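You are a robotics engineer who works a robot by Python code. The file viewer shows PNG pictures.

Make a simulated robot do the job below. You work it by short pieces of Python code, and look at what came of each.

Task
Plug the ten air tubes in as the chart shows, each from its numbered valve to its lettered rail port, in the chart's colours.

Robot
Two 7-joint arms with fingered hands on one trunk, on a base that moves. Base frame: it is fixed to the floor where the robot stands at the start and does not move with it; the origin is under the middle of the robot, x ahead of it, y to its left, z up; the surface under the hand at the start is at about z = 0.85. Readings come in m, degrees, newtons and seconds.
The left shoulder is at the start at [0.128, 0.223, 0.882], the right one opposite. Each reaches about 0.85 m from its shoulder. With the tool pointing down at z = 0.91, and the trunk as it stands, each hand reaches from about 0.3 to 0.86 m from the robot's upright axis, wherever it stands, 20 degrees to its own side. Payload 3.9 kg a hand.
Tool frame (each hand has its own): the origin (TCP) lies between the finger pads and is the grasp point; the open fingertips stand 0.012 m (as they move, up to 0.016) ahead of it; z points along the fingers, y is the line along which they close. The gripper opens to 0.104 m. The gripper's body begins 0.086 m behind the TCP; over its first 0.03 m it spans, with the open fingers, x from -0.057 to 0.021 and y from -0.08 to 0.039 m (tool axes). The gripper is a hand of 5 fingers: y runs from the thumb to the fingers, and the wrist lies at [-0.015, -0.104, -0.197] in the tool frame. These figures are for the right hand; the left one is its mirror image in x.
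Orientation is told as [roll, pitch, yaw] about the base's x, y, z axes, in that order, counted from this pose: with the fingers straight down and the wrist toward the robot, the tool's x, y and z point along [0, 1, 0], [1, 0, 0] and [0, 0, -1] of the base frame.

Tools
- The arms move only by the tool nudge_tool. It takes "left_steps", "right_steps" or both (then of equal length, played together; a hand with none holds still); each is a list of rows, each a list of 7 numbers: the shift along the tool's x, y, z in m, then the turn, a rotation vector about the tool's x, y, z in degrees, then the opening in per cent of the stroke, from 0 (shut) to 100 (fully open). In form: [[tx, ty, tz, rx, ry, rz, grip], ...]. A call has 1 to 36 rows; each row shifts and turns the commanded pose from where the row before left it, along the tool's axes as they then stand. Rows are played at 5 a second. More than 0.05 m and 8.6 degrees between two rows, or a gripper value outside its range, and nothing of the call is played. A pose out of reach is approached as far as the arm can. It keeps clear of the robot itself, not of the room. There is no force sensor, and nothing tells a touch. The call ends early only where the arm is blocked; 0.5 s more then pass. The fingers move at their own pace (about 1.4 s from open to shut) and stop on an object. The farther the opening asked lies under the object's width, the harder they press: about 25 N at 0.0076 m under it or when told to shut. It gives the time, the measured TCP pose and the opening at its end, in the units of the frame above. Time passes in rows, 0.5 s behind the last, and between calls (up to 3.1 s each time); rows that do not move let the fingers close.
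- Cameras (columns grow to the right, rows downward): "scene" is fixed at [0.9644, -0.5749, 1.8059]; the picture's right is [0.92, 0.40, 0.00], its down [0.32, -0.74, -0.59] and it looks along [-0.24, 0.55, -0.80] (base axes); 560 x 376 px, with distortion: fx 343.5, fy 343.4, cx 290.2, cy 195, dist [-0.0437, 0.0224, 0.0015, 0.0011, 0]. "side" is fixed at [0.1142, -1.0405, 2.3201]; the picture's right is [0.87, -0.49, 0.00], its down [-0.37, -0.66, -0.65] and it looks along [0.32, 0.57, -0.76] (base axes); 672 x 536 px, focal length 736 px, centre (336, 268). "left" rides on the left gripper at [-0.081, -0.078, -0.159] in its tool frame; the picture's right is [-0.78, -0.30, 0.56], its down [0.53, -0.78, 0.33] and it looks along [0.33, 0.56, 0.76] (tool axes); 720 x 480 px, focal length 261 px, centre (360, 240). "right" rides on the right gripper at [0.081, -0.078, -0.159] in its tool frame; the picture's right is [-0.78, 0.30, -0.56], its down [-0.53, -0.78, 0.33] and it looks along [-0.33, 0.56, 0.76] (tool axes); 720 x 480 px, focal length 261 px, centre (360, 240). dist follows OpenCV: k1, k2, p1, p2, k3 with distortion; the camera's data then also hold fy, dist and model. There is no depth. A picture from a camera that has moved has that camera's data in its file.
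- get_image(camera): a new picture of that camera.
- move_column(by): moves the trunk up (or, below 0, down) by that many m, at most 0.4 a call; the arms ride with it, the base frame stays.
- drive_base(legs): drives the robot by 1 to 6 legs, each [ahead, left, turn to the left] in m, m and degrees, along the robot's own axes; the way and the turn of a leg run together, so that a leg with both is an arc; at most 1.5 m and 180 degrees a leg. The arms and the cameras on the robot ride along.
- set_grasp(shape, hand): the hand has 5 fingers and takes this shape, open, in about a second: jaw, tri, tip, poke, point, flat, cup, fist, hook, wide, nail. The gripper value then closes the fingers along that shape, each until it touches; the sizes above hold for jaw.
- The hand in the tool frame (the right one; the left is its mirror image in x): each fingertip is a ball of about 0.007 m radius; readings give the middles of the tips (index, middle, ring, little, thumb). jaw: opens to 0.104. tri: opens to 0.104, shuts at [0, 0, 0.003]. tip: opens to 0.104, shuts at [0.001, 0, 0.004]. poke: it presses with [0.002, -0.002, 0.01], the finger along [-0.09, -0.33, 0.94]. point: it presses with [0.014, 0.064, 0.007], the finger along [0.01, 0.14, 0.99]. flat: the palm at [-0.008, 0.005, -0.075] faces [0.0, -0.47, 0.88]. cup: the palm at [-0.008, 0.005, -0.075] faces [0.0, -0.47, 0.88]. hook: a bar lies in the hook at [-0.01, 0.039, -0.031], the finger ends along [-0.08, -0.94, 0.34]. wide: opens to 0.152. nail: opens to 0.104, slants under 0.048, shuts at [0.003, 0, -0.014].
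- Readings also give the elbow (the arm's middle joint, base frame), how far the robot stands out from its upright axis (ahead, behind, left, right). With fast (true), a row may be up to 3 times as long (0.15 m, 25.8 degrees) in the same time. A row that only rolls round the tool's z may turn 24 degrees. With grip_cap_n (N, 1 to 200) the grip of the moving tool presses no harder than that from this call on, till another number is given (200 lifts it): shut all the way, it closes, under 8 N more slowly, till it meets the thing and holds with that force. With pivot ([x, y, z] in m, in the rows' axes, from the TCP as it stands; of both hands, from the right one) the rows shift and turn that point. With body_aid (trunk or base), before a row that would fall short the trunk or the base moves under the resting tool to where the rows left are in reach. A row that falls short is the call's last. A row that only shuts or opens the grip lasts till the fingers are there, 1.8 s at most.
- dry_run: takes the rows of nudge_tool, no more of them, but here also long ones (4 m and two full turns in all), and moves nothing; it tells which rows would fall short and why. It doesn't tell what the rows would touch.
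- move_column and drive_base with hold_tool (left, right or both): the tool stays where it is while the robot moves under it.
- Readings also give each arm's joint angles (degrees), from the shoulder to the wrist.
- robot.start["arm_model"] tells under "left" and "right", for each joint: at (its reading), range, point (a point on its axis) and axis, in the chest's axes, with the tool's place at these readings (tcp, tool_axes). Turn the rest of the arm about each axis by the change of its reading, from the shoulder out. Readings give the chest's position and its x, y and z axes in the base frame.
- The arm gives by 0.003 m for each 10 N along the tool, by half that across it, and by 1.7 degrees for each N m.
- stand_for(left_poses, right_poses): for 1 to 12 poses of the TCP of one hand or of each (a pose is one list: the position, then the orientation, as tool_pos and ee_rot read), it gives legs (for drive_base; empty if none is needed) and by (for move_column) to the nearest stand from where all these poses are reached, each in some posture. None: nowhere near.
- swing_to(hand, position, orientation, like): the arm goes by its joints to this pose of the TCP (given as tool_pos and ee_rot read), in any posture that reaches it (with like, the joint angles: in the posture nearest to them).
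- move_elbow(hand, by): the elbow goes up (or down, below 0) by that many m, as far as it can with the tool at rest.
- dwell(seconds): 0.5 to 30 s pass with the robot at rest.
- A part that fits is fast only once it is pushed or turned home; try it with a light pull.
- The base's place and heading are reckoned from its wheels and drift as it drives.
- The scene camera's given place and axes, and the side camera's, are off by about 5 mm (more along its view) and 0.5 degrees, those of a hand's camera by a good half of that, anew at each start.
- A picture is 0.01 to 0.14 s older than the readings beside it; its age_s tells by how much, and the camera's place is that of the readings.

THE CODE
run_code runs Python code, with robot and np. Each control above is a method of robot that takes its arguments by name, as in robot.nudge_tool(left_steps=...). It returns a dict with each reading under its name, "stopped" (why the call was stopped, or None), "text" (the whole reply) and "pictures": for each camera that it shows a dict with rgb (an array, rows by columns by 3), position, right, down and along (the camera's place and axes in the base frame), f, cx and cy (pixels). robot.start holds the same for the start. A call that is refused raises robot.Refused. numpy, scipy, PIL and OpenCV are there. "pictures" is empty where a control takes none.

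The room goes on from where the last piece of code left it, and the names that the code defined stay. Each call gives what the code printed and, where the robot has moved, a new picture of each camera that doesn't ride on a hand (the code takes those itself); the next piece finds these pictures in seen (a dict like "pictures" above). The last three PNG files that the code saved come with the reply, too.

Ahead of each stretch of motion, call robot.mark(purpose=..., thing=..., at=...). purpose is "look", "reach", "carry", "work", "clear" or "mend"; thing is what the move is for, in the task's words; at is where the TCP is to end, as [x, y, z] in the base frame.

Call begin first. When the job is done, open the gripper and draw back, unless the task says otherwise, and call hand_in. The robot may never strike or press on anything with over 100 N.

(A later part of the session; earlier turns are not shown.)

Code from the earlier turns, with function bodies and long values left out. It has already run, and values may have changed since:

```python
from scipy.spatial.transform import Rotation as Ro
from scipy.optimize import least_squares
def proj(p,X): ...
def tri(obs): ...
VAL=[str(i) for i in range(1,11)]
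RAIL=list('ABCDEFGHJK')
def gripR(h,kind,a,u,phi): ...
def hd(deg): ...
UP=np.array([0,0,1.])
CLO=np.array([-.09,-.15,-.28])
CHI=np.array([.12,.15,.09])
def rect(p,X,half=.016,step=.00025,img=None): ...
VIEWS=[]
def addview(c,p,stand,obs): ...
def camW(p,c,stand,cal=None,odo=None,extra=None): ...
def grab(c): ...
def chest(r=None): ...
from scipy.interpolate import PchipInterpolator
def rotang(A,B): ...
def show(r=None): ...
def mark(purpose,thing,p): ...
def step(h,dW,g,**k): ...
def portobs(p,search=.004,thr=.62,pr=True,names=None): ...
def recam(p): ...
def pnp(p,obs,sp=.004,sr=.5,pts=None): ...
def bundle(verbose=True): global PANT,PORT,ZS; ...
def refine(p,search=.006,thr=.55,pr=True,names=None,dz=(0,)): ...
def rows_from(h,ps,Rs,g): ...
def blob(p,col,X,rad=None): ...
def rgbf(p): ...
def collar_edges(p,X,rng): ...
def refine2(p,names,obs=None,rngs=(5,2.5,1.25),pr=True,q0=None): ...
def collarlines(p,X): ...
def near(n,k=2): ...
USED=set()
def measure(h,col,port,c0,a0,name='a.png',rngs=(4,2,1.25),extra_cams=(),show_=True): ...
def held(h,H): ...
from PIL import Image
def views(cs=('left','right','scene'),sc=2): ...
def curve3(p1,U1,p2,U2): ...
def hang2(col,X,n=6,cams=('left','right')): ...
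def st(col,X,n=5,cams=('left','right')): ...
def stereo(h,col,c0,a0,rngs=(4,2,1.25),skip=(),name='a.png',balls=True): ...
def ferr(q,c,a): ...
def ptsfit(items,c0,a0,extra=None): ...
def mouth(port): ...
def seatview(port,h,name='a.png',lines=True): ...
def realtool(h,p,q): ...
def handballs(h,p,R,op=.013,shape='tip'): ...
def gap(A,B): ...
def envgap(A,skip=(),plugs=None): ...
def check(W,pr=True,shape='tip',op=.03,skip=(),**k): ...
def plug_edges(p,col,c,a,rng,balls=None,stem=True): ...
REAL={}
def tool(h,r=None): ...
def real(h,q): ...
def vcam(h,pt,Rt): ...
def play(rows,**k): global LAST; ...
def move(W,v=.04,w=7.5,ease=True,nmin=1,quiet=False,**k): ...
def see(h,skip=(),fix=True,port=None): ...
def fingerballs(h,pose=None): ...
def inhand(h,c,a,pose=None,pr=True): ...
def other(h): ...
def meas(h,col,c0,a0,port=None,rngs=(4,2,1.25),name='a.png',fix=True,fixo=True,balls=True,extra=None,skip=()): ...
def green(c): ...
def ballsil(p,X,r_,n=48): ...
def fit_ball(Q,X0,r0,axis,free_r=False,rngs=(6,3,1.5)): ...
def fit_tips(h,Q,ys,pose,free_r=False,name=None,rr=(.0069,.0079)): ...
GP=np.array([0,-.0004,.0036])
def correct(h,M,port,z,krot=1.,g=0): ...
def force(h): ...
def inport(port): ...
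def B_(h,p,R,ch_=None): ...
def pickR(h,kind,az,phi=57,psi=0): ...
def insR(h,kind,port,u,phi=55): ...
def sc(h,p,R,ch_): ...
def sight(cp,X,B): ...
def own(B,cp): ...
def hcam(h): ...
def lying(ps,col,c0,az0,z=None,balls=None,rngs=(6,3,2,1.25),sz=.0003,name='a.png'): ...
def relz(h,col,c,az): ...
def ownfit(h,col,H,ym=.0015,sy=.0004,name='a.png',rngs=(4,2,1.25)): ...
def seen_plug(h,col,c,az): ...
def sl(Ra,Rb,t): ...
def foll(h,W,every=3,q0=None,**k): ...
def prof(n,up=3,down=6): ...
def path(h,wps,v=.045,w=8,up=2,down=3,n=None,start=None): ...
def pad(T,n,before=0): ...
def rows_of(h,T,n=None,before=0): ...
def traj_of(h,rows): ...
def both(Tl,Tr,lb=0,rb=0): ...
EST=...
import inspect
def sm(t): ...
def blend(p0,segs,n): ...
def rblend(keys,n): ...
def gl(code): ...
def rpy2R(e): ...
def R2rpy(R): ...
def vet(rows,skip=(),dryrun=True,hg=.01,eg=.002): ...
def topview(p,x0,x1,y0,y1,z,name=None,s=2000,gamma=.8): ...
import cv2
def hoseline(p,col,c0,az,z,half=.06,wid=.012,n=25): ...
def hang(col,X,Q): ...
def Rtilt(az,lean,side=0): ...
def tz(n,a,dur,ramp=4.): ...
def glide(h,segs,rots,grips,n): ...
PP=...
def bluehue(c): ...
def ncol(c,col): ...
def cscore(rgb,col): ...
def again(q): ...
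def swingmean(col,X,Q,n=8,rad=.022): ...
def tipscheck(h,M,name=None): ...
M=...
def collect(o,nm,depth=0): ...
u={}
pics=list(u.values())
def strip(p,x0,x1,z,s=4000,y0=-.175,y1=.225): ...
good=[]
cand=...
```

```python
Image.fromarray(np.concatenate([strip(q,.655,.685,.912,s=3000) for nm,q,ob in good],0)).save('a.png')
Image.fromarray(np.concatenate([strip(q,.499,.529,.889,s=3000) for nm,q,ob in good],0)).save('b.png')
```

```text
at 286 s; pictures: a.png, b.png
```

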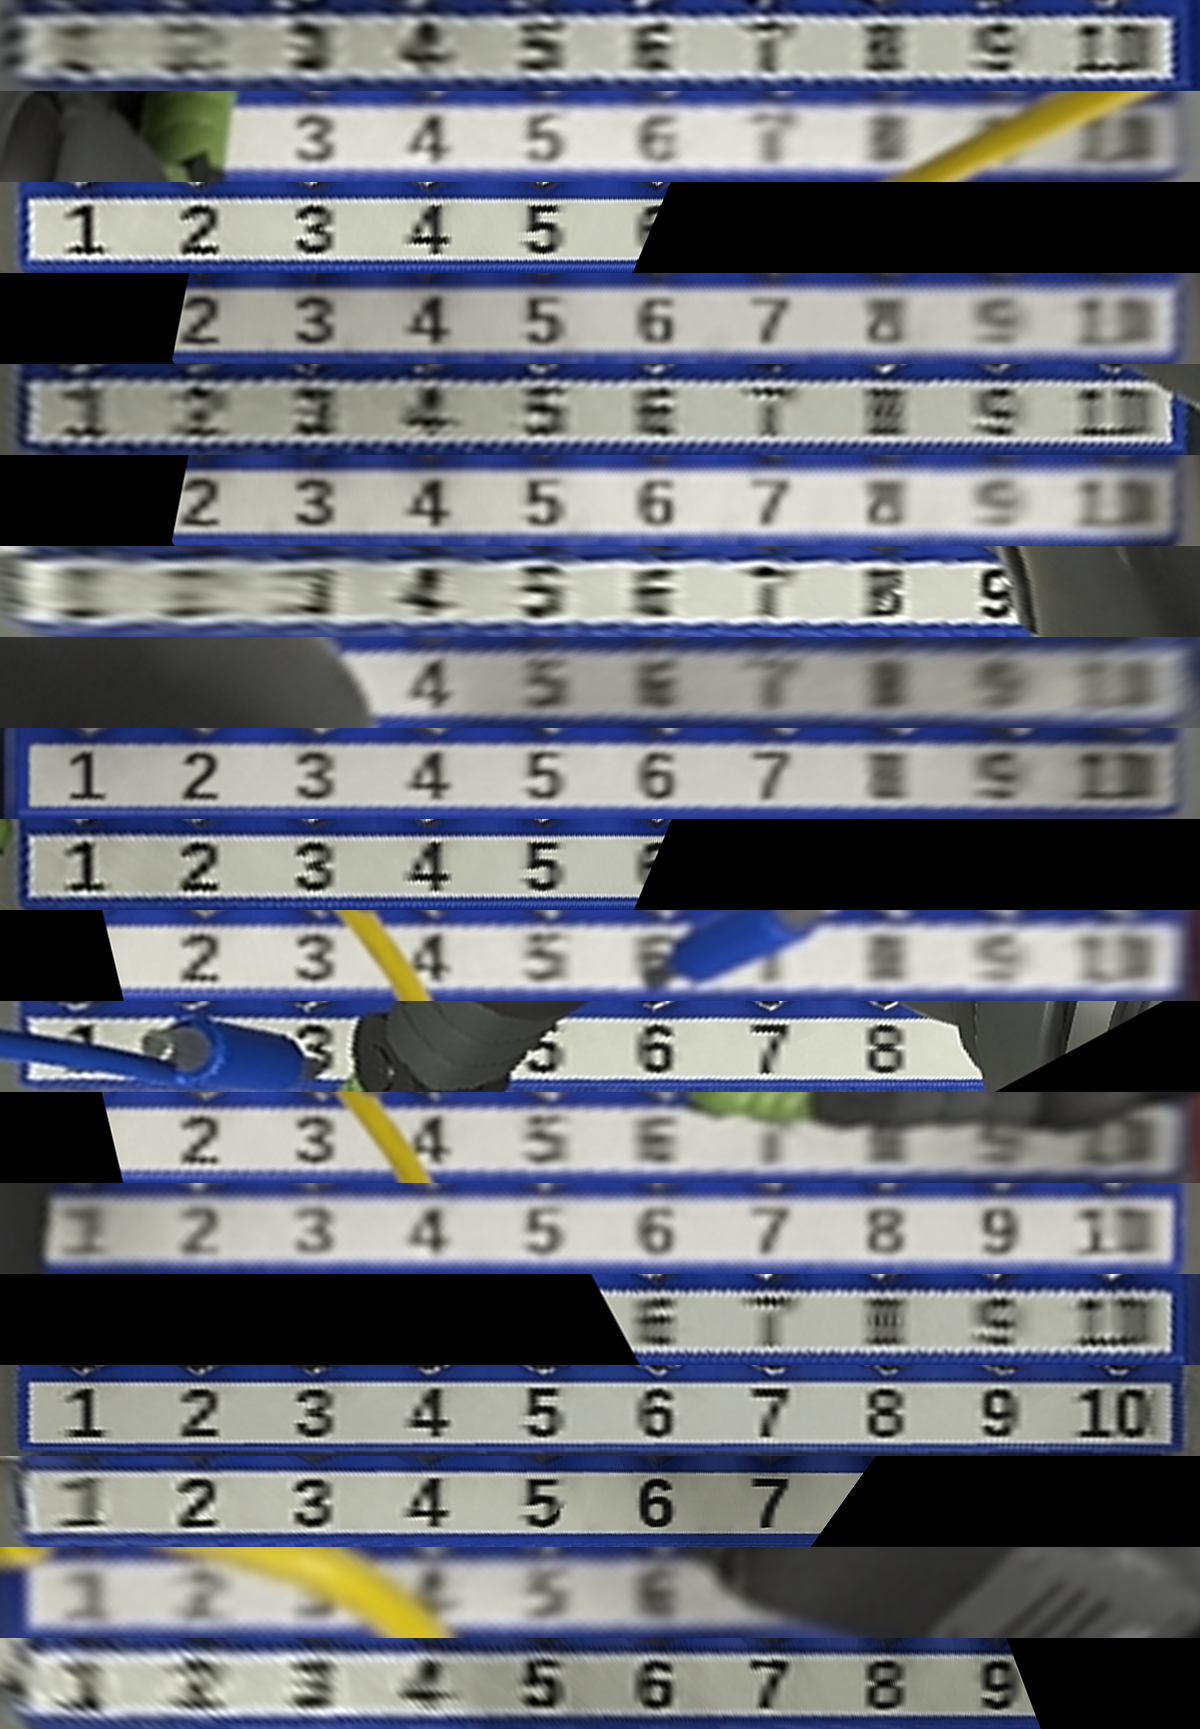

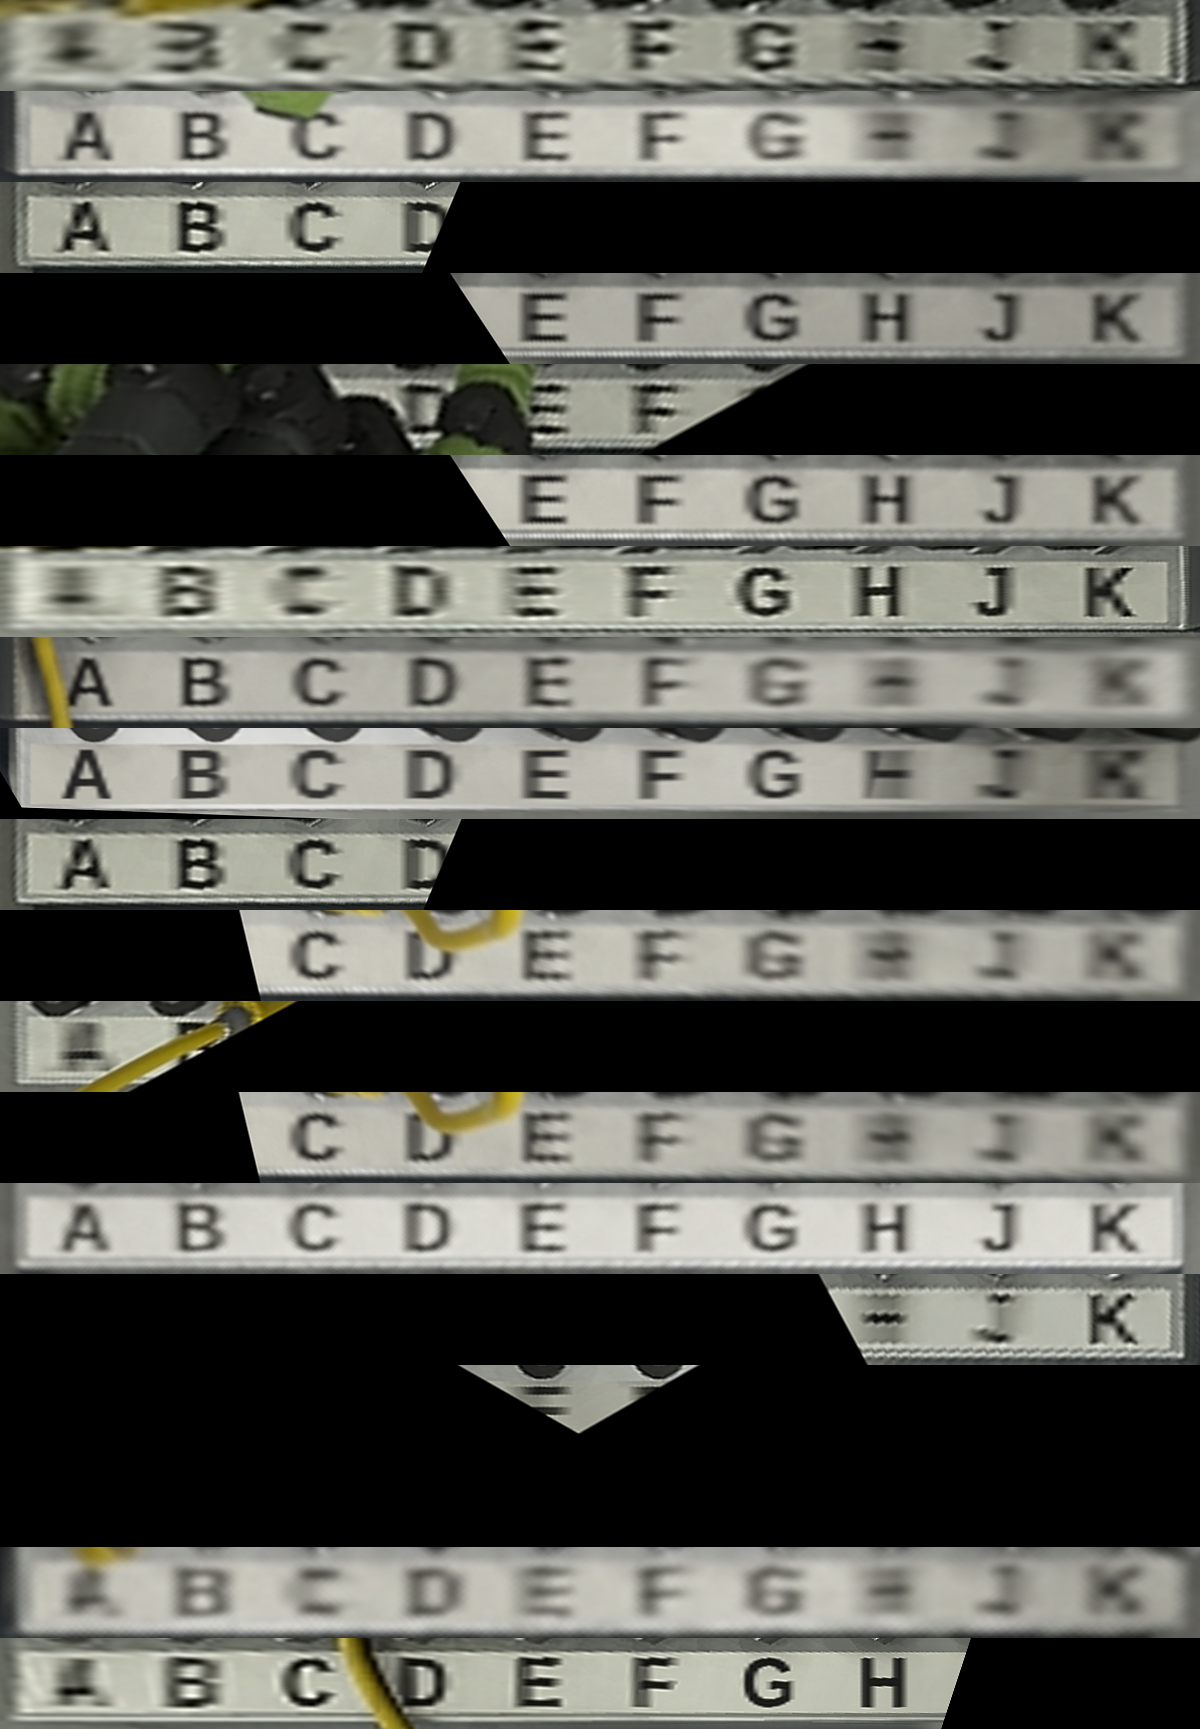

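```python
GD={nm:(q,ob) for nm,q,ob in good}; ST_=.0004
def patch(p,X,hx,hy):
    gx=np.arange(-hx,hx+1)*ST_; gy=np.arange(-hy,hy+1)*ST_; XX,YY=np.meshgrid(gx,gy,indexing='ij'); uv=proj(p,np.c_[XX.ravel()+X[0],YY.ravel()+X[1],np.full(XX.size,X[2])]).astype(np.float32)-.5
    im=cv2.remap(rgbf(p),uv[:,0].reshape(XX.shape),uv[:,1].reshape(XX.shape),cv2.INTER_CUBIC,borderMode=cv2.BORDER_CONSTANT); return cv2.GaussianBlur(im.min(2),(0,0),1.3)
LAB={}; LT_={}
for n in VAL+RAIL:
    LAB[n]=np.array([PORT[n][0]-.0228,PORT[n][1],.912 if n in VAL else .8897]); LT_[n]=patch(GD['V5' if n in VAL else 'V2'][0],LAB[n],21,34 if n=='10' else 28)
def find_label(p,n,search=.005,thr=.8):
    X=LAB[n]; uv=proj(p,X)[0]; d=X-p['position']
    if d@p['along']<.05 or not(6<uv[0]<714 and 6<uv[1]<474): return None
    T=LT_[n]; k=int(search/ST_); I=patch(p,X,T.shape[0]//2+k,T.shape[1]//2+k); cc=cv2.matchTemplate(I,T,cv2.TM_CCOEFF_NORMED); i,j=np.unravel_index(cc.argmax(),cc.shape)
    if not(0<i<2*k and 0<j<2*k) or cc[i,j]<thr: return None
    f=lambda a,b,c:.5*(a-c)/(a-2*b+c); Xf=X+np.array([i-k+f(*cc[i-1:i+2,j]),j-k+f(*cc[i,j-1:j+2]),0])*ST_
    return proj(p,Xf)[0],float(cc[i,j])
OBS={n:[] for n in LAB}
for nm,(q,ob) in GD.items():
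    for n in LAB:
        r=find_label(q,n,thr=.83)
        if r: OBS[n].append((nm,q,r[0],r[1]))
for L in (VAL,RAIL):
    def fr(x): return np.concatenate([proj(q,np.r_[x[2*k:2*k+2],x[-1]])[0]-uv for k,n in enumerate(L) for nm,q,uv,cc in OBS[n]])
    r=least_squares(fr,np.r_[np.concatenate([LAB[n][:2] for n in L]),LAB[L[0]][2]],loss='soft_l1',f_scale=.2,x_scale=.001)
    NEW={n:np.r_[r.x[2*k:2*k+2],r.x[-1]] for k,n in enumerate(L)}
    print('z',r.x[-1].round(5),'rms px',np.sqrt((r.fun**2).mean()).round(2),'med',np.median(abs(r.fun)).round(2),{n:(len(OBS[n]),((NEW[n]-LAB[n])[:2]*1e3).round(1).tolist()) for n in L})
    LAB.update(NEW)
for nm,(q,ob) in GD.items():
    E_=np.array([uv-proj(q,LAB[n])[0] for n in LAB for n2,_,uv,cc in OBS[n] if n2==nm]); 
    if len(E_): print(nm,len(E_),E_.mean(0).round(2),E_.std(0).round(2))
```

```text
z 0.91226 rms px 0.12 med 0.04 {'1': (6, [0.2, -0.2]), '2': (8, [-0.0, -0.0]), '3': (13, [0.1, -0.0]), '4': (14, [0.0, 0.0]), '5': (15, [0.0, -0.0]), '6': (12, [0.0, 0.0]), '7': (10, [-0.0, -0.0]), '8': (5, [0.1, -0.0]), '9': (6, [0.0, 0.2]), '10': (1, [0.1, 0.1])}
z 0.89002 rms px 0.13 med 0.05 {'A': (6, [-0.1, -0.2]), 'B': (8, [-0.1, -0.2]), 'C': (9, [-0.1, -0.2]), 'D': (7, [-0.1, -0.2]), 'E': (11, [-0.0, -0.2]), 'F': (13, [-0.0, 0.0]), 'G': (12, [-0.0, -0.0]), 'H': (5, [-0.1, 0.0]), 'J': (12, [0.0, 0.4]), 'K': (12, [-0.0, 0.2])}
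P[0] 9 [ 0.18 -0.11] [0.11 0.06]
Q[0] 13 [-0.03 -0.05] [0.08 0.06]
Q[1] 8 [-0.01  0.01] [0.03 0.03]
pL 11 [ 0.05 -0.07] [0.11 0.09]
pR 7 [ 0.02 -0.07] [0.19 0.15]
qL 11 [ 0.02 -0.06] [0.11 0.08]
qR 12 [-0.03  0.08] [0.11 0.12]
pL0 9 [-0.02  0.03] [0.06 0.08]
qprev 17 [-0.02  0.06] [0.08 0.11]
qv 8 [-0.   -0.01] [0.03 0.03]
PP[0] 9 [-0.04  0.  ] [0.15 0.03]
PP[1] 3 [-0.04 -0.04] [0.07 0.04]
ql_ 9 [-0.06 -0.03] [0.13 0.08]
V2 18 [ 0. -0.] [0.09 0.08]
V3 4 [-0.1   0.01] [0.36 0.11]
V5 10 [-0.01  0.01] [0.06 0.04]
V7 7 [-0.    0.08] [0.13 0.18]
V8 7 [ 0.06 -0.25] [0.17 0.08]
V10 13 [ 0.04 -0.04] [0.11 0.14]
at 286 s; pictures: none, as the robot has not moved
```

```python
def landfix(p,names,search=.006):
    pts={**{'L'+n:LAB[n] for n in LAB},**PORT}; q=p; o={}
    for it,s in enumerate((search,.0028)):
        o={'L'+n:r[0] for n in LAB for r in [find_label(q,n,s,.8)] if r}
        o.update(portobs(q,s,.6,False,names))
        if not o: return p,{},0
        for k in range(3):
            q,d,e=pnp(p,o,.003,.25,pts); bad=[n for n in o if np.linalg.norm(proj(q,pts[n])[0]-o[n])>.7]
            if not bad or len(bad)==len(o): break
            o={n:o[n] for n in o if n not in bad}
    return q,o,e
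def see(h,skip=(),fix=True,port=None):
    """a hand camera's picture, its pose set by the labels and the free ports"""
    p=grab(h); q,ob,e=landfix(p,[n for n in VAL+RAIL if n not in USED and n not in skip and n!=port])
    q=dict(q); q['n']=len(ob); q['ob']=ob; q['e']=e; REAL[h]=real(h,q); q['shift']=(q['position']-p['position'])*1e3
    if fix: EST[h]=REAL[h]
    return q
M=meas('right','B',M['c'],M['a'],port='2'); print([(list(q['ob']),round(q['e'],2)) for q in M['Q']])
```

```text
fit [0.6911 0.1584 0.956 ] [-0.084  0.047 -0.995] [[40, 0, 16], [32, 22, 8]] [[-0.04, None, -0.06], [-0.04, 0.12, -0.15]]
right in hand: c [ 0.6 -0.1  3. ] a [-0.794 -0.003  0.607] phi 52.6 | outward -0.1 along -0.8
tip - port [-3.2  1.5  6.3] tilt 5.5 cams [(1, [1.1, 1.4, 1.2]), (15, [0.6, 0.0, 0.8])] open 0.0073
[(['L1'], np.float64(0.01)), (['L1', 'L2', 'L3', 'L4', 'L5', 'LA', 'LB', 'LC', 'LD', 'LG', 'LK', 'A', 'B', 'E', 'F'], np.float64(0.09))]
at 290 s; pictures: a.png
```

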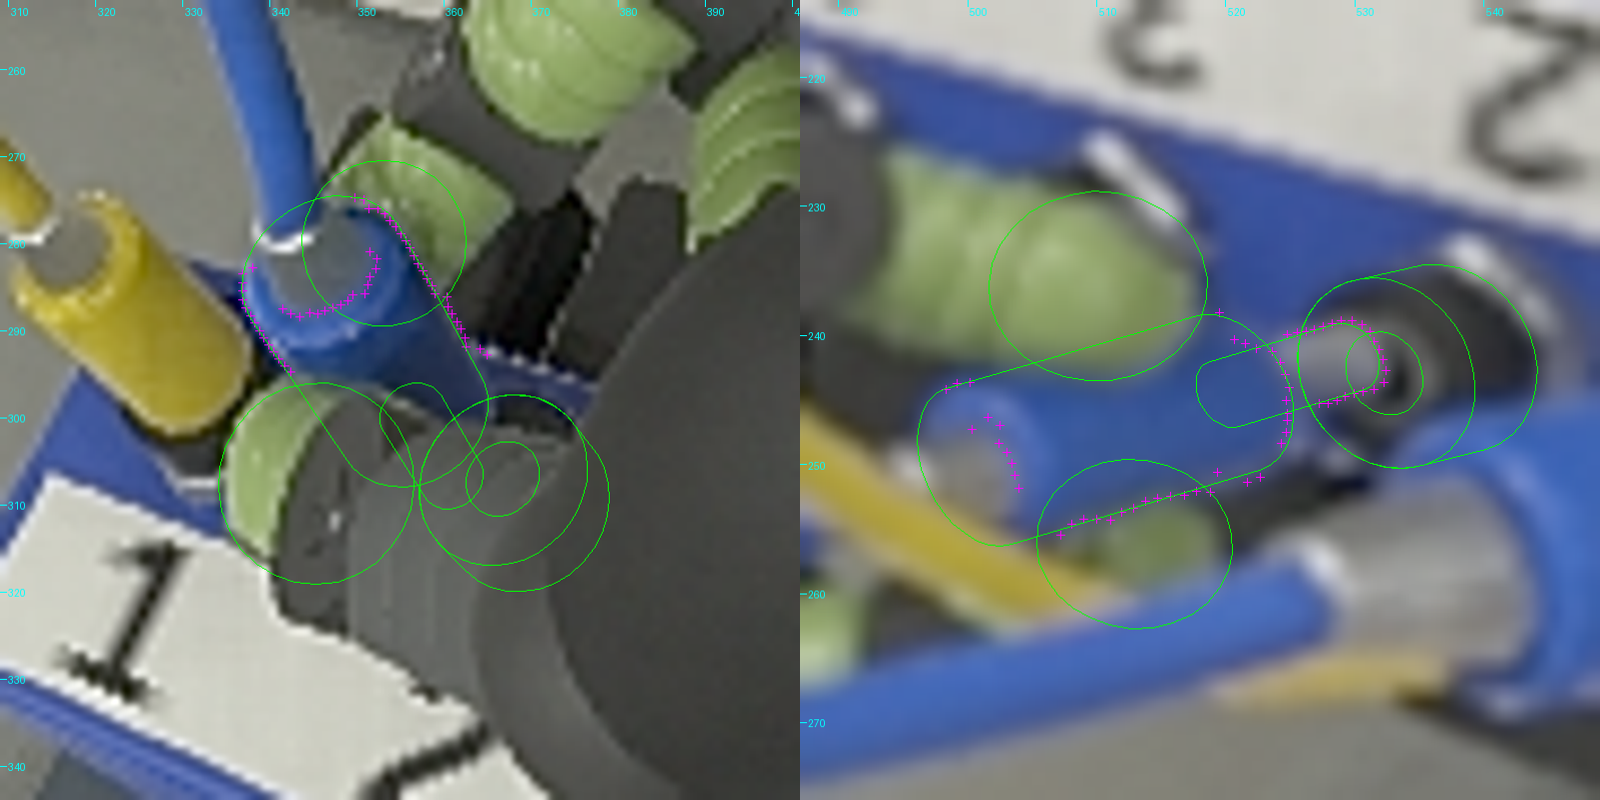

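```python
pe,Re,_=correct('right',M,'2',.002,krot=.9)
mark('carry','blue tube, plug for valve 2',pe)
move({'right':[(pe,Re,0)]},nmin=3,quiet=True,grip_cap_n=25)
M=meas('right','B',*held('right',M['H']),port='2')
```

```text
fit [0.6933 0.1574 0.9514] [-0.038 -0.035 -0.999] [[35, 0, 17], [14, 17, 9]] [[-0.18, None, 0.03], [-0.17, 0.18, -0.06]]
right in hand: c [-0.   0.5  2.9] a [-0.812 -0.037  0.582] phi 54.4 | outward -0.6 along -0.4
tip - port [ 0.2 -1.6  1.6] tilt 2.9 cams [(3, [1.5, 0.9, 0.7]), (15, [0.7, 0.0, 0.9])] open 0.0057
at 292 s; pictures: scene, side, a.png
```

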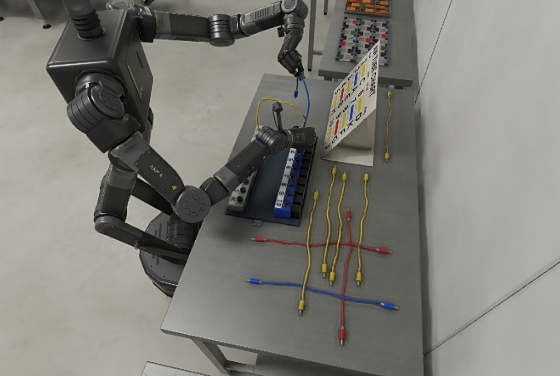

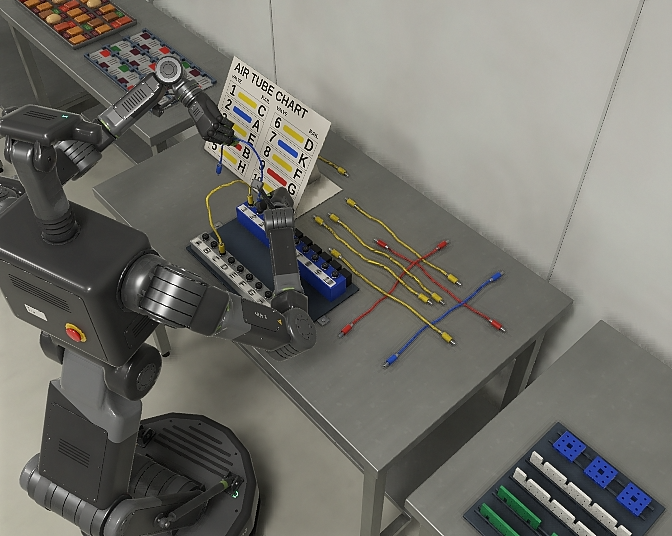

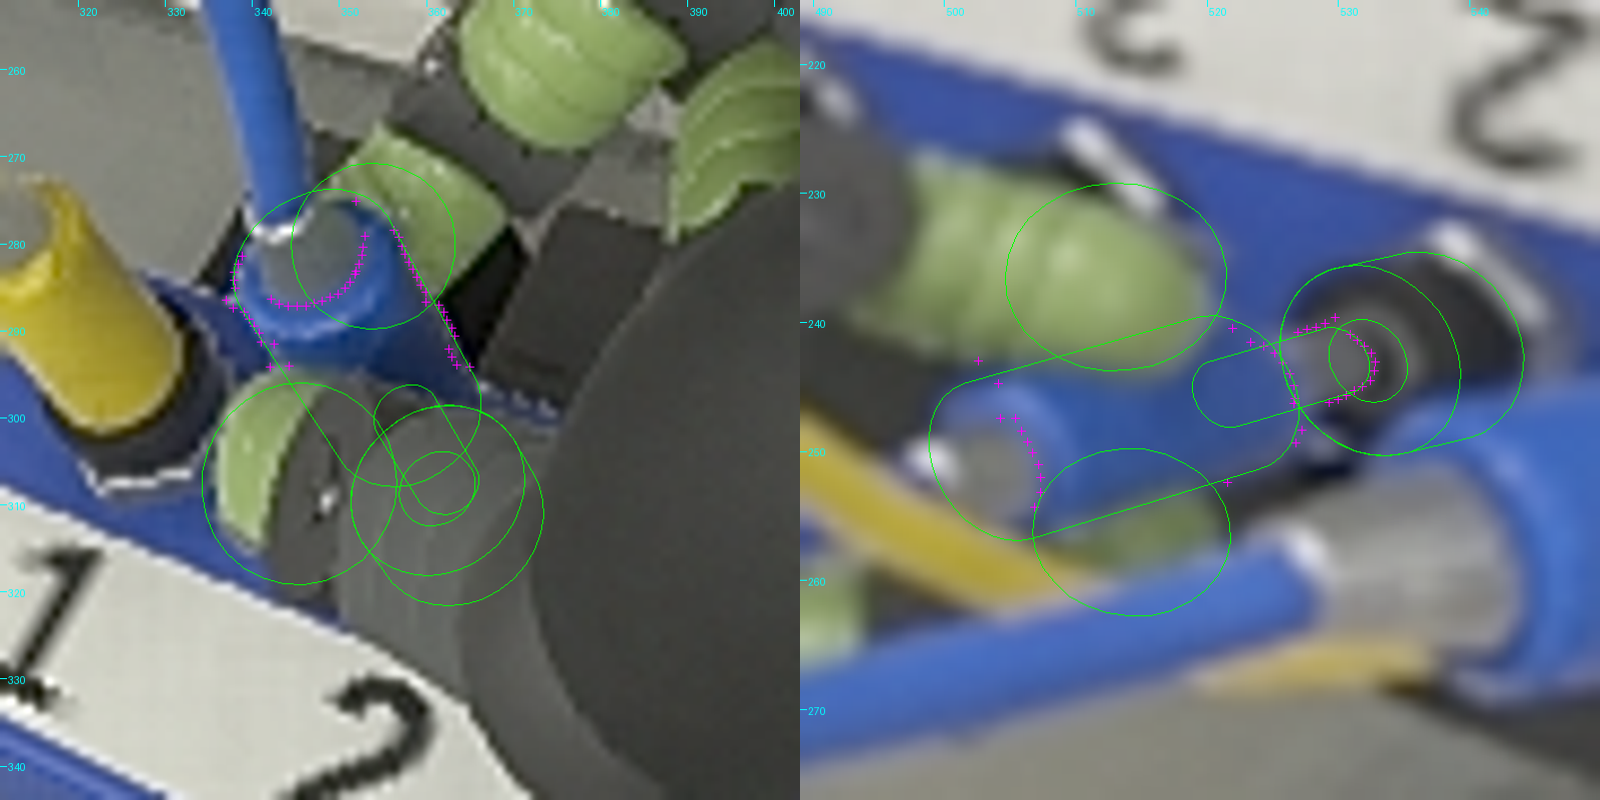

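```python
mark('work','blue tube into valve 2',tool('right')[0]-UP*.014)
play({'right':[step('right',(0,.0012,-.0007),0),step('right',(0,0,-.002),0),step('right',(0,0,-.003),0),step('right',(0,0,-.003),0),step('right',(0,0,-.003),0)]})
M=meas('right','B',M['c']-UP*.007,M['a'],port='2',fix=False); force('right')
```

```text
fit [0.6924 0.1587 0.9437] [-0.054 -0.018 -0.998] [[30, 0, 17], [29, 12, 10]] [[-0.15, None, -0.07], [0.02, 0.13, 0.2]]
right in hand: c [0.2 0.1 3. ] a [-0.802 -0.054  0.595] phi 53.4 | outward -0.4 along -0.5
tip - port [-1.2  0.2 -6.1] tilt 3.3 cams [(3, [1.7, 0.9, 1.6]), (15, [0.7, -0.1, 0.9])] open 0.0058
give [-0.5 -0.   3.9] turn [ 0.2  -0.21 -0.01]
at 294 s; pictures: scene, side, a.png
```

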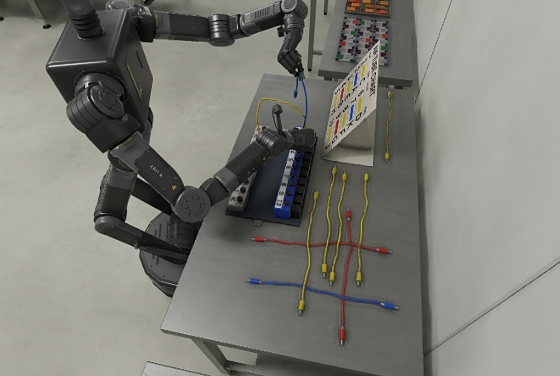

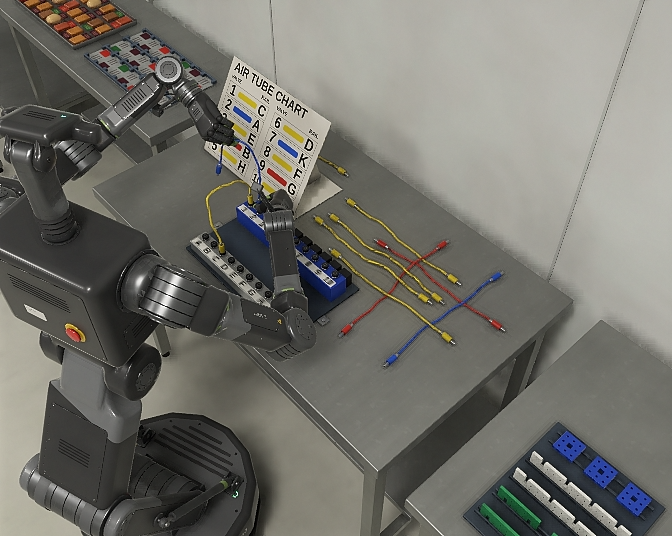

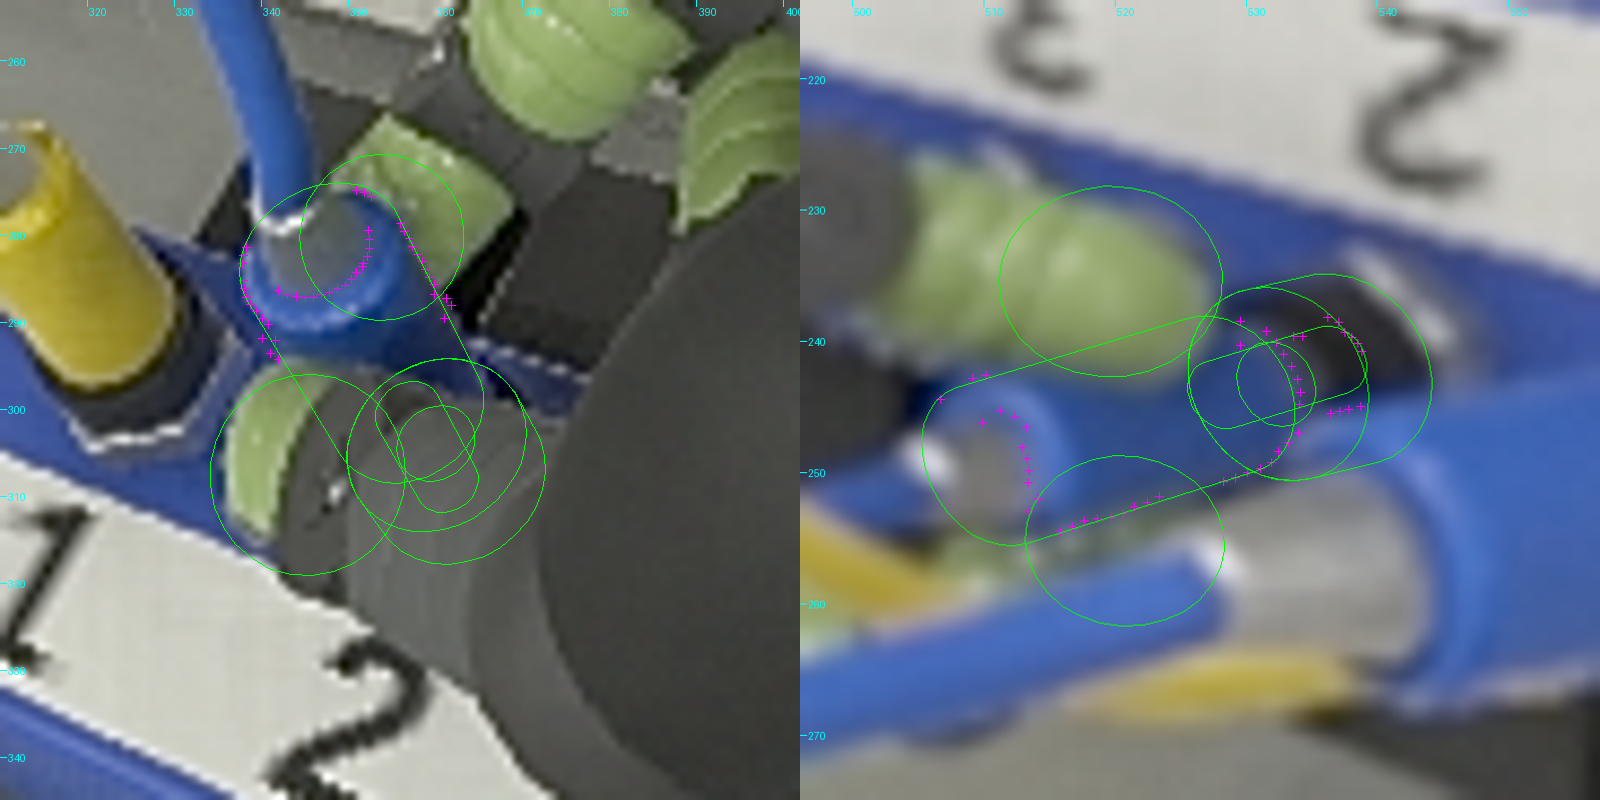

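```python
print(PORT['2'])
play({'right':[step('right',(0,-.0002,-.003),0),step('right',(0,0,-.004),0),step('right',(0,0,-.0035),0),step('right',(0,0,-.0025),0)]})
M=meas('right','B',PORT['2']+UP*.0135,M['a'],port='2',fix=False,extra=inport('2')); force('right')
```

```text
[0.6922 0.1581 0.9243]
fit [0.6926 0.1587 0.9372] [-0.065 -0.017 -0.998] [[35, 0, 17], [19, 16, 10]] [[-0.13, None, -0.09], [-0.11, 0.19, -0.06]]
right in hand: c [ 1.  -0.7  2.9] a [-0.804 -0.072  0.59 ] phi 53.8 | outward 0.0 along -1.2
tip - port [ -1.3   0.2 -12.6] tilt 3.9 cams [(2, [0.9, 1.4, 1.7]), (13, [-0.2, 0.1, -0.9])] open 0.0061
give [ 0.6 -0.1  9.6] turn [ 0.76 -0.47 -0.  ]
at 295 s; pictures: scene, side, a.png
```

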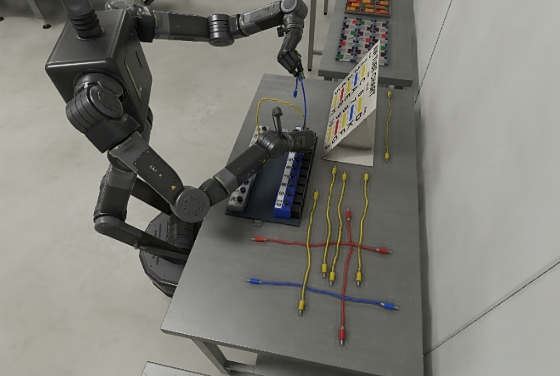

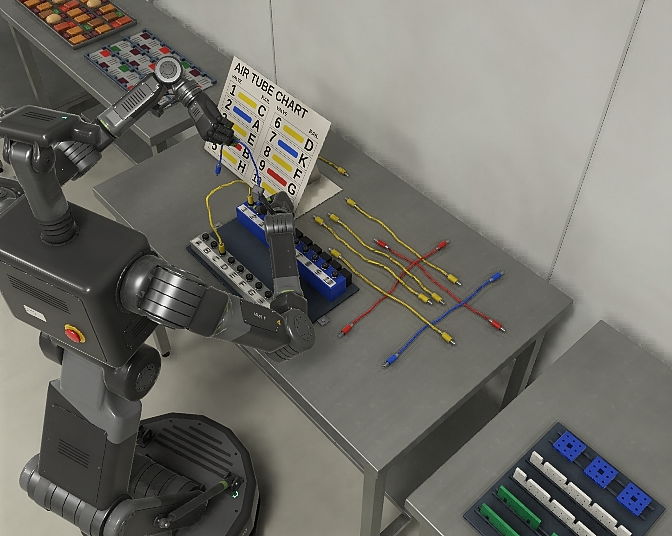

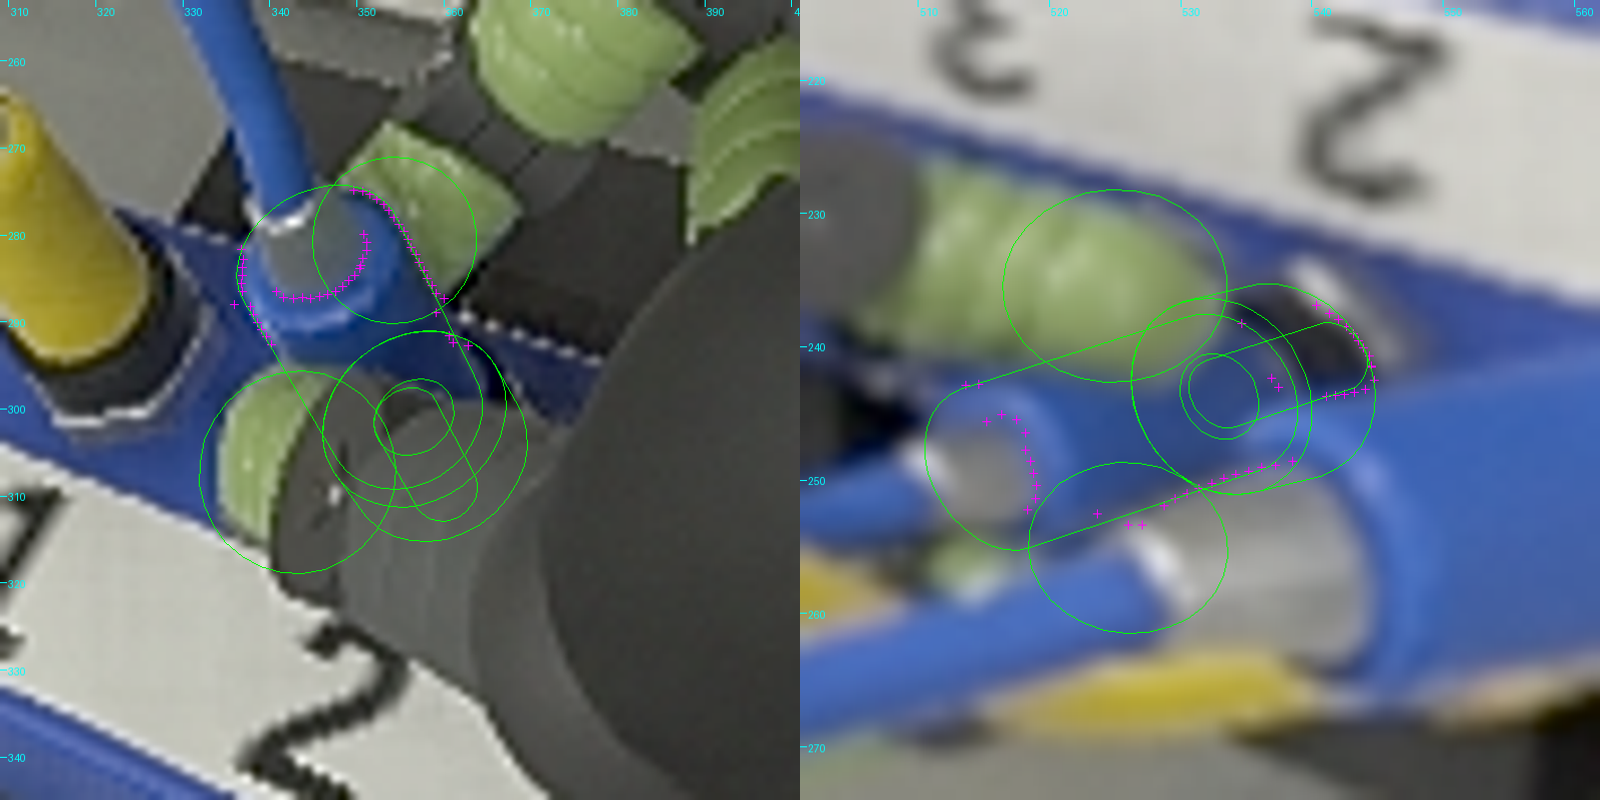

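```python
mark('work','blue tube in valve 2, light pull',tool('right')[0]+UP*.013)
play({'right':[step('right',(0,0,.005),0),step('right',(0,0,.005),0),step('right',(0,0,.0035),0)]})
M=meas('right','B',PORT['2']+UP*.0135,M['a'],port='2',fix=False,extra=inport('2')); force('right')
X2,e=tri([(q,blob(q,'B',REAL['left'][0]+[-.028,.06,-.11])) for q in M['Q']]); print(X2,e,REAL['left'][0])
```

```text
fit [0.6925 0.1587 0.9371] [-0.028  0.032 -0.999] [[20, 0, 17], [7, 15, 10]] [[-0.0, None, -0.07], [-0.7, 0.18, 0.04]]
right in hand: c [-0.9  0.   3.9] a [-0.772 -0.014  0.635] phi 50.5 | outward -0.3 along 0.9
tip - port [ -0.4   1.5 -12.6] tilt 2.5 cams [(2, [1.7, 1.0, 0.7]), (15, [0.7, -0.5, 1.8])] open 0.0057
give [-0.3  0.2 -1.8] turn [-0.16  0.1  -0.01]
[0.645  0.2614 1.028 ] [-0.0917  0.3393 -0.0872  0.3549] [0.6718 0.2047 1.1397]
at 296 s; pictures: scene, side, a.png
```

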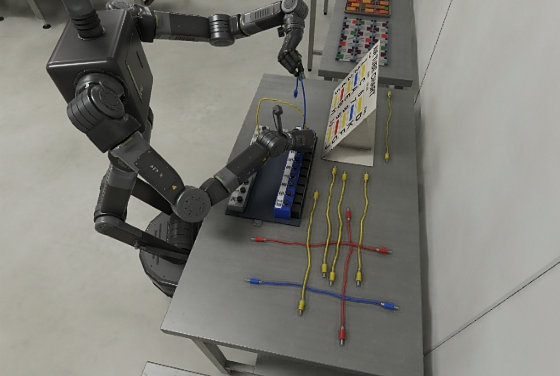

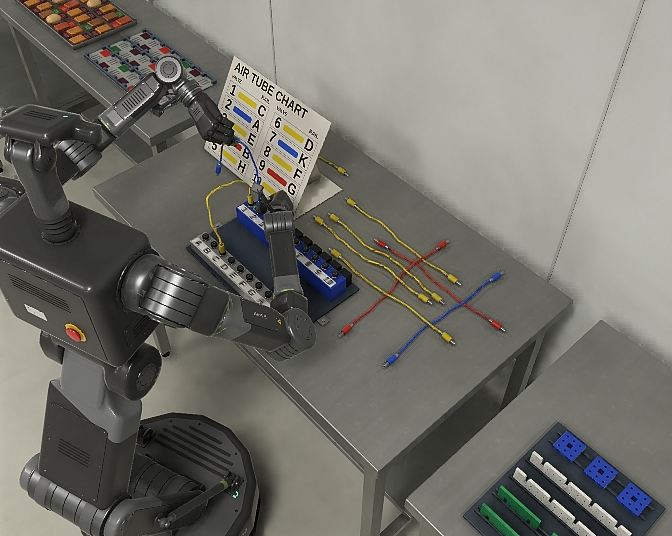

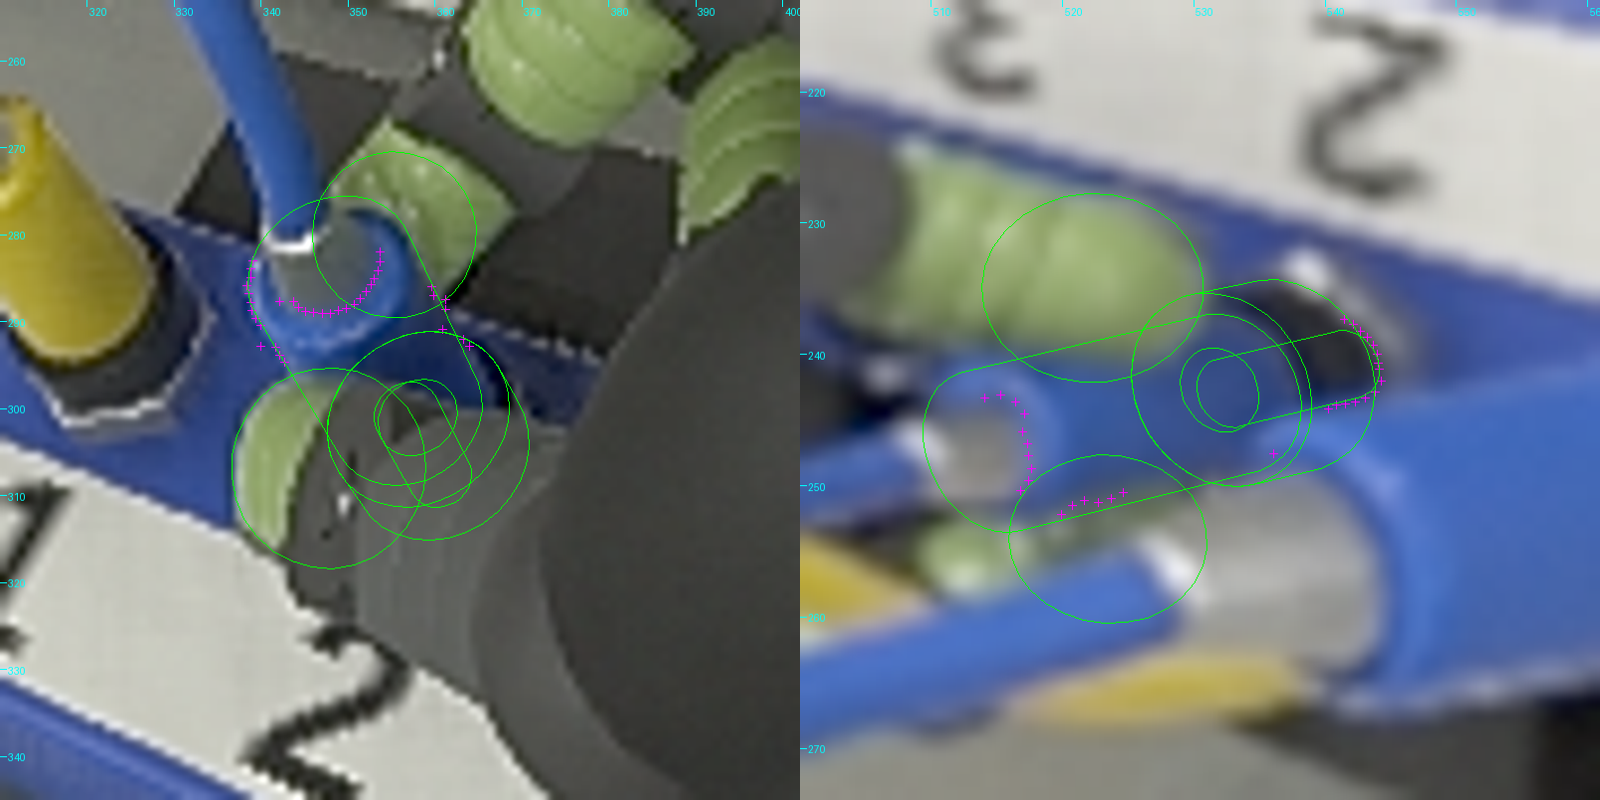

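```python
USED.add('2')
UR=np.array([(545,605),(525,585),(490,585),(440,600),(395,632),(350,670),(270,735),(215,800),(190,860),(215,905),(300,942),(400,950),(470,950)])/2
UL=np.array([(1390,580),(1370,593),(1340,595),(1310,588),(1280,570),(1250,540),(1225,500),(1203,460),(1190,420),(1183,350),(1188,270),(1205,205),(1230,185),(1250,178),(1268,183),(1283,198),(1300,203)])/2
C3=curve3(PP[1],UR,PP[0],UL); print([(X_.round(3).tolist(),round(e,1)) for X_,e in C3])
def densify(Pn,ds=.008):
    Pn=np.array(Pn,float); s=np.r_[0,np.cumsum(np.linalg.norm(np.diff(Pn,axis=0),axis=1))]; return PchipInterpolator(s,Pn)(np.arange(0,s[-1],ds))
HOSES={'1':densify([X_ for X_,e in C3])}; print(len(HOSES['1'])*.008)
def hosegap(rows,skip=()):
    out={}
    for h in rows:
        Tj=traj_of(h,rows[h]); g=[]
        for i,(p,R) in enumerate(zip(*Tj)):
            B=handballs(h,p,R,max(.013,rows[h][i][6]*.00104)); g.append([gap(B,np.c_[H,np.full(len(H),.0025)]) for k,H in HOSES.items() if k not in skip])
        g=np.array(g); i,k=np.unravel_index(g.argmin(),g.shape); out[h]=(round(float(g.min()),3),int(i),[k_ for k_ in HOSES if k_ not in skip][k])
    print('  hoses',out); return min(v[0] for v in out.values())
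print(CLO,CHI,chest()[0])
```

```text
[([0.685, 0.162, 0.983], np.float64(0.3)), ([0.692, 0.195, 0.976], np.float64(0.2)), ([0.681, 0.203, 0.991], np.float64(0.2)), ([0.657, 0.178, 1.032], np.float64(0.3)), ([0.634, 0.171, 1.046], np.float64(0.4)), ([0.614, 0.166, 1.055], np.float64(0.5)), ([0.583, 0.164, 1.064], np.float64(0.3)), ([0.56, 0.161, 1.066], np.float64(0.6)), ([0.537, 0.171, 1.051], np.float64(0.1)), ([0.531, 0.154, 1.043], np.float64(3.9)), ([0.529, 0.137, 1.013], np.float64(2.8)), ([0.531, 0.128, 0.97], np.float64(0.2)), ([0.546, 0.099, 0.965], np.float64(0.2))]
0.376
[-0.09 -0.15 -0.28] [0.12 0.15 0.09] [ 0.1246 -0.0126  1.2675]
at 296 s; pictures: none, as the robot has not moved
```

```python
HOSES={'1':densify([(.692,.196,.955),(.69,.198,.975),(.657,.185,1.025),(.614,.166,1.055),(.56,.16,1.064),(.535,.15,1.045),(.528,.135,1.01),(.531,.125,.97),(.537,.12,.935)])}
EST['right']=None
RA=gripR('right','rev',-UP,hd(192),52); XP=np.array([.535,.205,1.005]); pr,Rr=tool('right'); pl=tool('left')[0]
plN=np.array([.588,.178,1.118]); print('turn',rotang(Rr,RA))
def trial(wps,lb=5,show_=True):
    T_=path('right',wps,v=.04,w=8.2,up=2,down=3); r=[[0,0,0,0,0,0,26.]]+rows_from('right',*T_); n=len(r)
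    rows={'right':r,'left':glide('left',[(plN-pl,lb,8,4)],[],[],n)}; ok=vet(rows,skip=('2',),eg=-.002); hosegap(rows); return rows,ok
pe=XP-RA[:,2]*.045-RA@GP
wps=[(pr+[0,-.04,.025],Rr,26),((.63,.05,1.02),sl(Rr,RA,.3),30),((.52,.05,1.04),sl(Rr,RA,.65),34),((.475,.13,1.04),sl(Rr,RA,.9),38),(pe,RA,40)]
rows,ok=trial(wps)
```

```text
turn 130.20118042597642
21 rows; hands gap 0.055 at 20 env {'right': (0.008, 0), 'left': (0.17, 8)}
  right margin 1.0 joint 4 jump 11.0 min|q6| 38.0 err 0.0102 end [46, 15, -72, 125, 5, -79, -13] row max 0.034 8.0
  left margin 25.0 joint 6 jump 6.0 min|q6| 84.0 err 0.0001 end [57, 27, -39, 91, 103, -84, -109] row max 0.02 0.0
  NOT OK
  hoses {'right': (0.024, 19, '1'), 'left': (0.043, 12, '1')}
at 296 s; pictures: none, as the robot has not moved
```

```python
def upright(R,k):
    ax=np.cross(R[:,2],-UP); s=np.linalg.norm(ax); return Ro.from_rotvec(ax/s*np.arcsin(s)*k).as_matrix()@R if s>1e-6 else R
for k in (.3,.5):
    wps=[(pr+[0,-.04,.025],Rr,26),((.63,.06,1.01),upright(sl(Rr,RA,.3),k*.7),30),((.53,.06,1.02),upright(sl(Rr,RA,.62),k),34),((.48,.13,1.02),upright(sl(Rr,RA,.88),k*.6),38),(pe,RA,40)]
    rows,ok=trial(wps)
    if ok: break
```

```text
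21 rows; hands gap 0.055 at 20 env {'right': (0.008, 0), 'left': (0.17, 8)}
  right margin 5.0 joint 4 jump 6.0 min|q6| 38.0 err 0.0001 end [59, 18, -84, 125, 9, -77, 1] row max 0.03 8.0
  left margin 25.0 joint 6 jump 6.0 min|q6| 84.0 err 0.0001 end [57, 27, -39, 91, 103, -84, -109] row max 0.02 0.0
  hoses {'right': (0.025, 18, '1'), 'left': (0.043, 12, '1')}
at 296 s; pictures: scene, side
```

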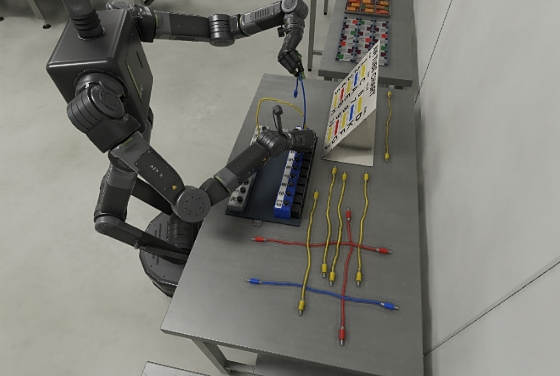

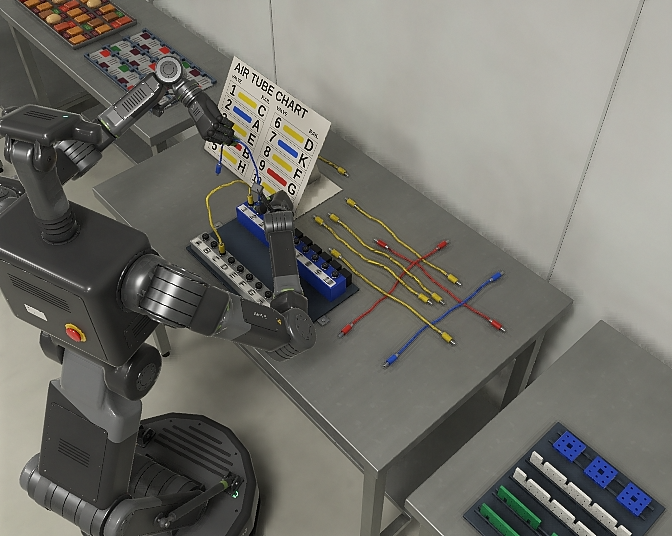

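```python
k=.45
wps=[(pr+[0,-.04,.025],Rr,26),((.63,.06,1.01),upright(sl(Rr,RA,.3),k*.7),30),((.53,.06,1.02),upright(sl(Rr,RA,.62),k),34),((.48,.13,1.02),upright(sl(Rr,RA,.88),k*.6),38),(pe,RA,40)]
rows,ok=trial(wps,lb=4)
if ok:
    mark('reach','blue tube, plug for port A',pe); play(rows); EST['right']=None; EST['left']=None; show()
    qr_=see('right'); ql_=see('left'); print(qr_['n'],qr_['shift'],ql_['n'],ql_['shift'])
    for q,nm in ((ql_,'a.png'),(qr_,'b.png')): Image.fromarray(q['rgb']).resize((1440,960),Image.LANCZOS).save(nm)
```

```text
22 rows; hands gap 0.053 at 16 env {'right': (0.008, 0), 'left': (0.17, 7)}
  right margin 6.0 joint 4 jump 5.0 min|q6| 38.0 err 0.0 end [60, 18, -85, 125, 9, -77, 3] row max 0.029 7.7
  left margin 25.0 joint 6 jump 6.0 min|q6| 84.0 err 0.0001 end [57, 27, -39, 91, 103, -84, -109] row max 0.02 0.0
  hoses {'right': (0.025, 19, '1'), 'left': (0.043, 11, '1')}
left: p [0.5853 0.1771 1.1173] open 0.0 q [57.1, 27.0, -39.5, 91.9, 103.2, -83.4, -108.7] elbow [0.28  0.424 1.116]
right: p [0.4964 0.1961 1.036 ] open 0.0388 q [59.6, 18.1, -84.3, 126.5, 7.8, -77.8, 2.3] elbow [ 0.524 -0.197  1.111]
t 302.1 stopped None chest z 1.2673
9 [-1.4024  0.2483 -1.9101] 14 [-0.5755 -0.3032  0.6528]
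at 302 s; pictures: scene, side, a.png, b.png
```

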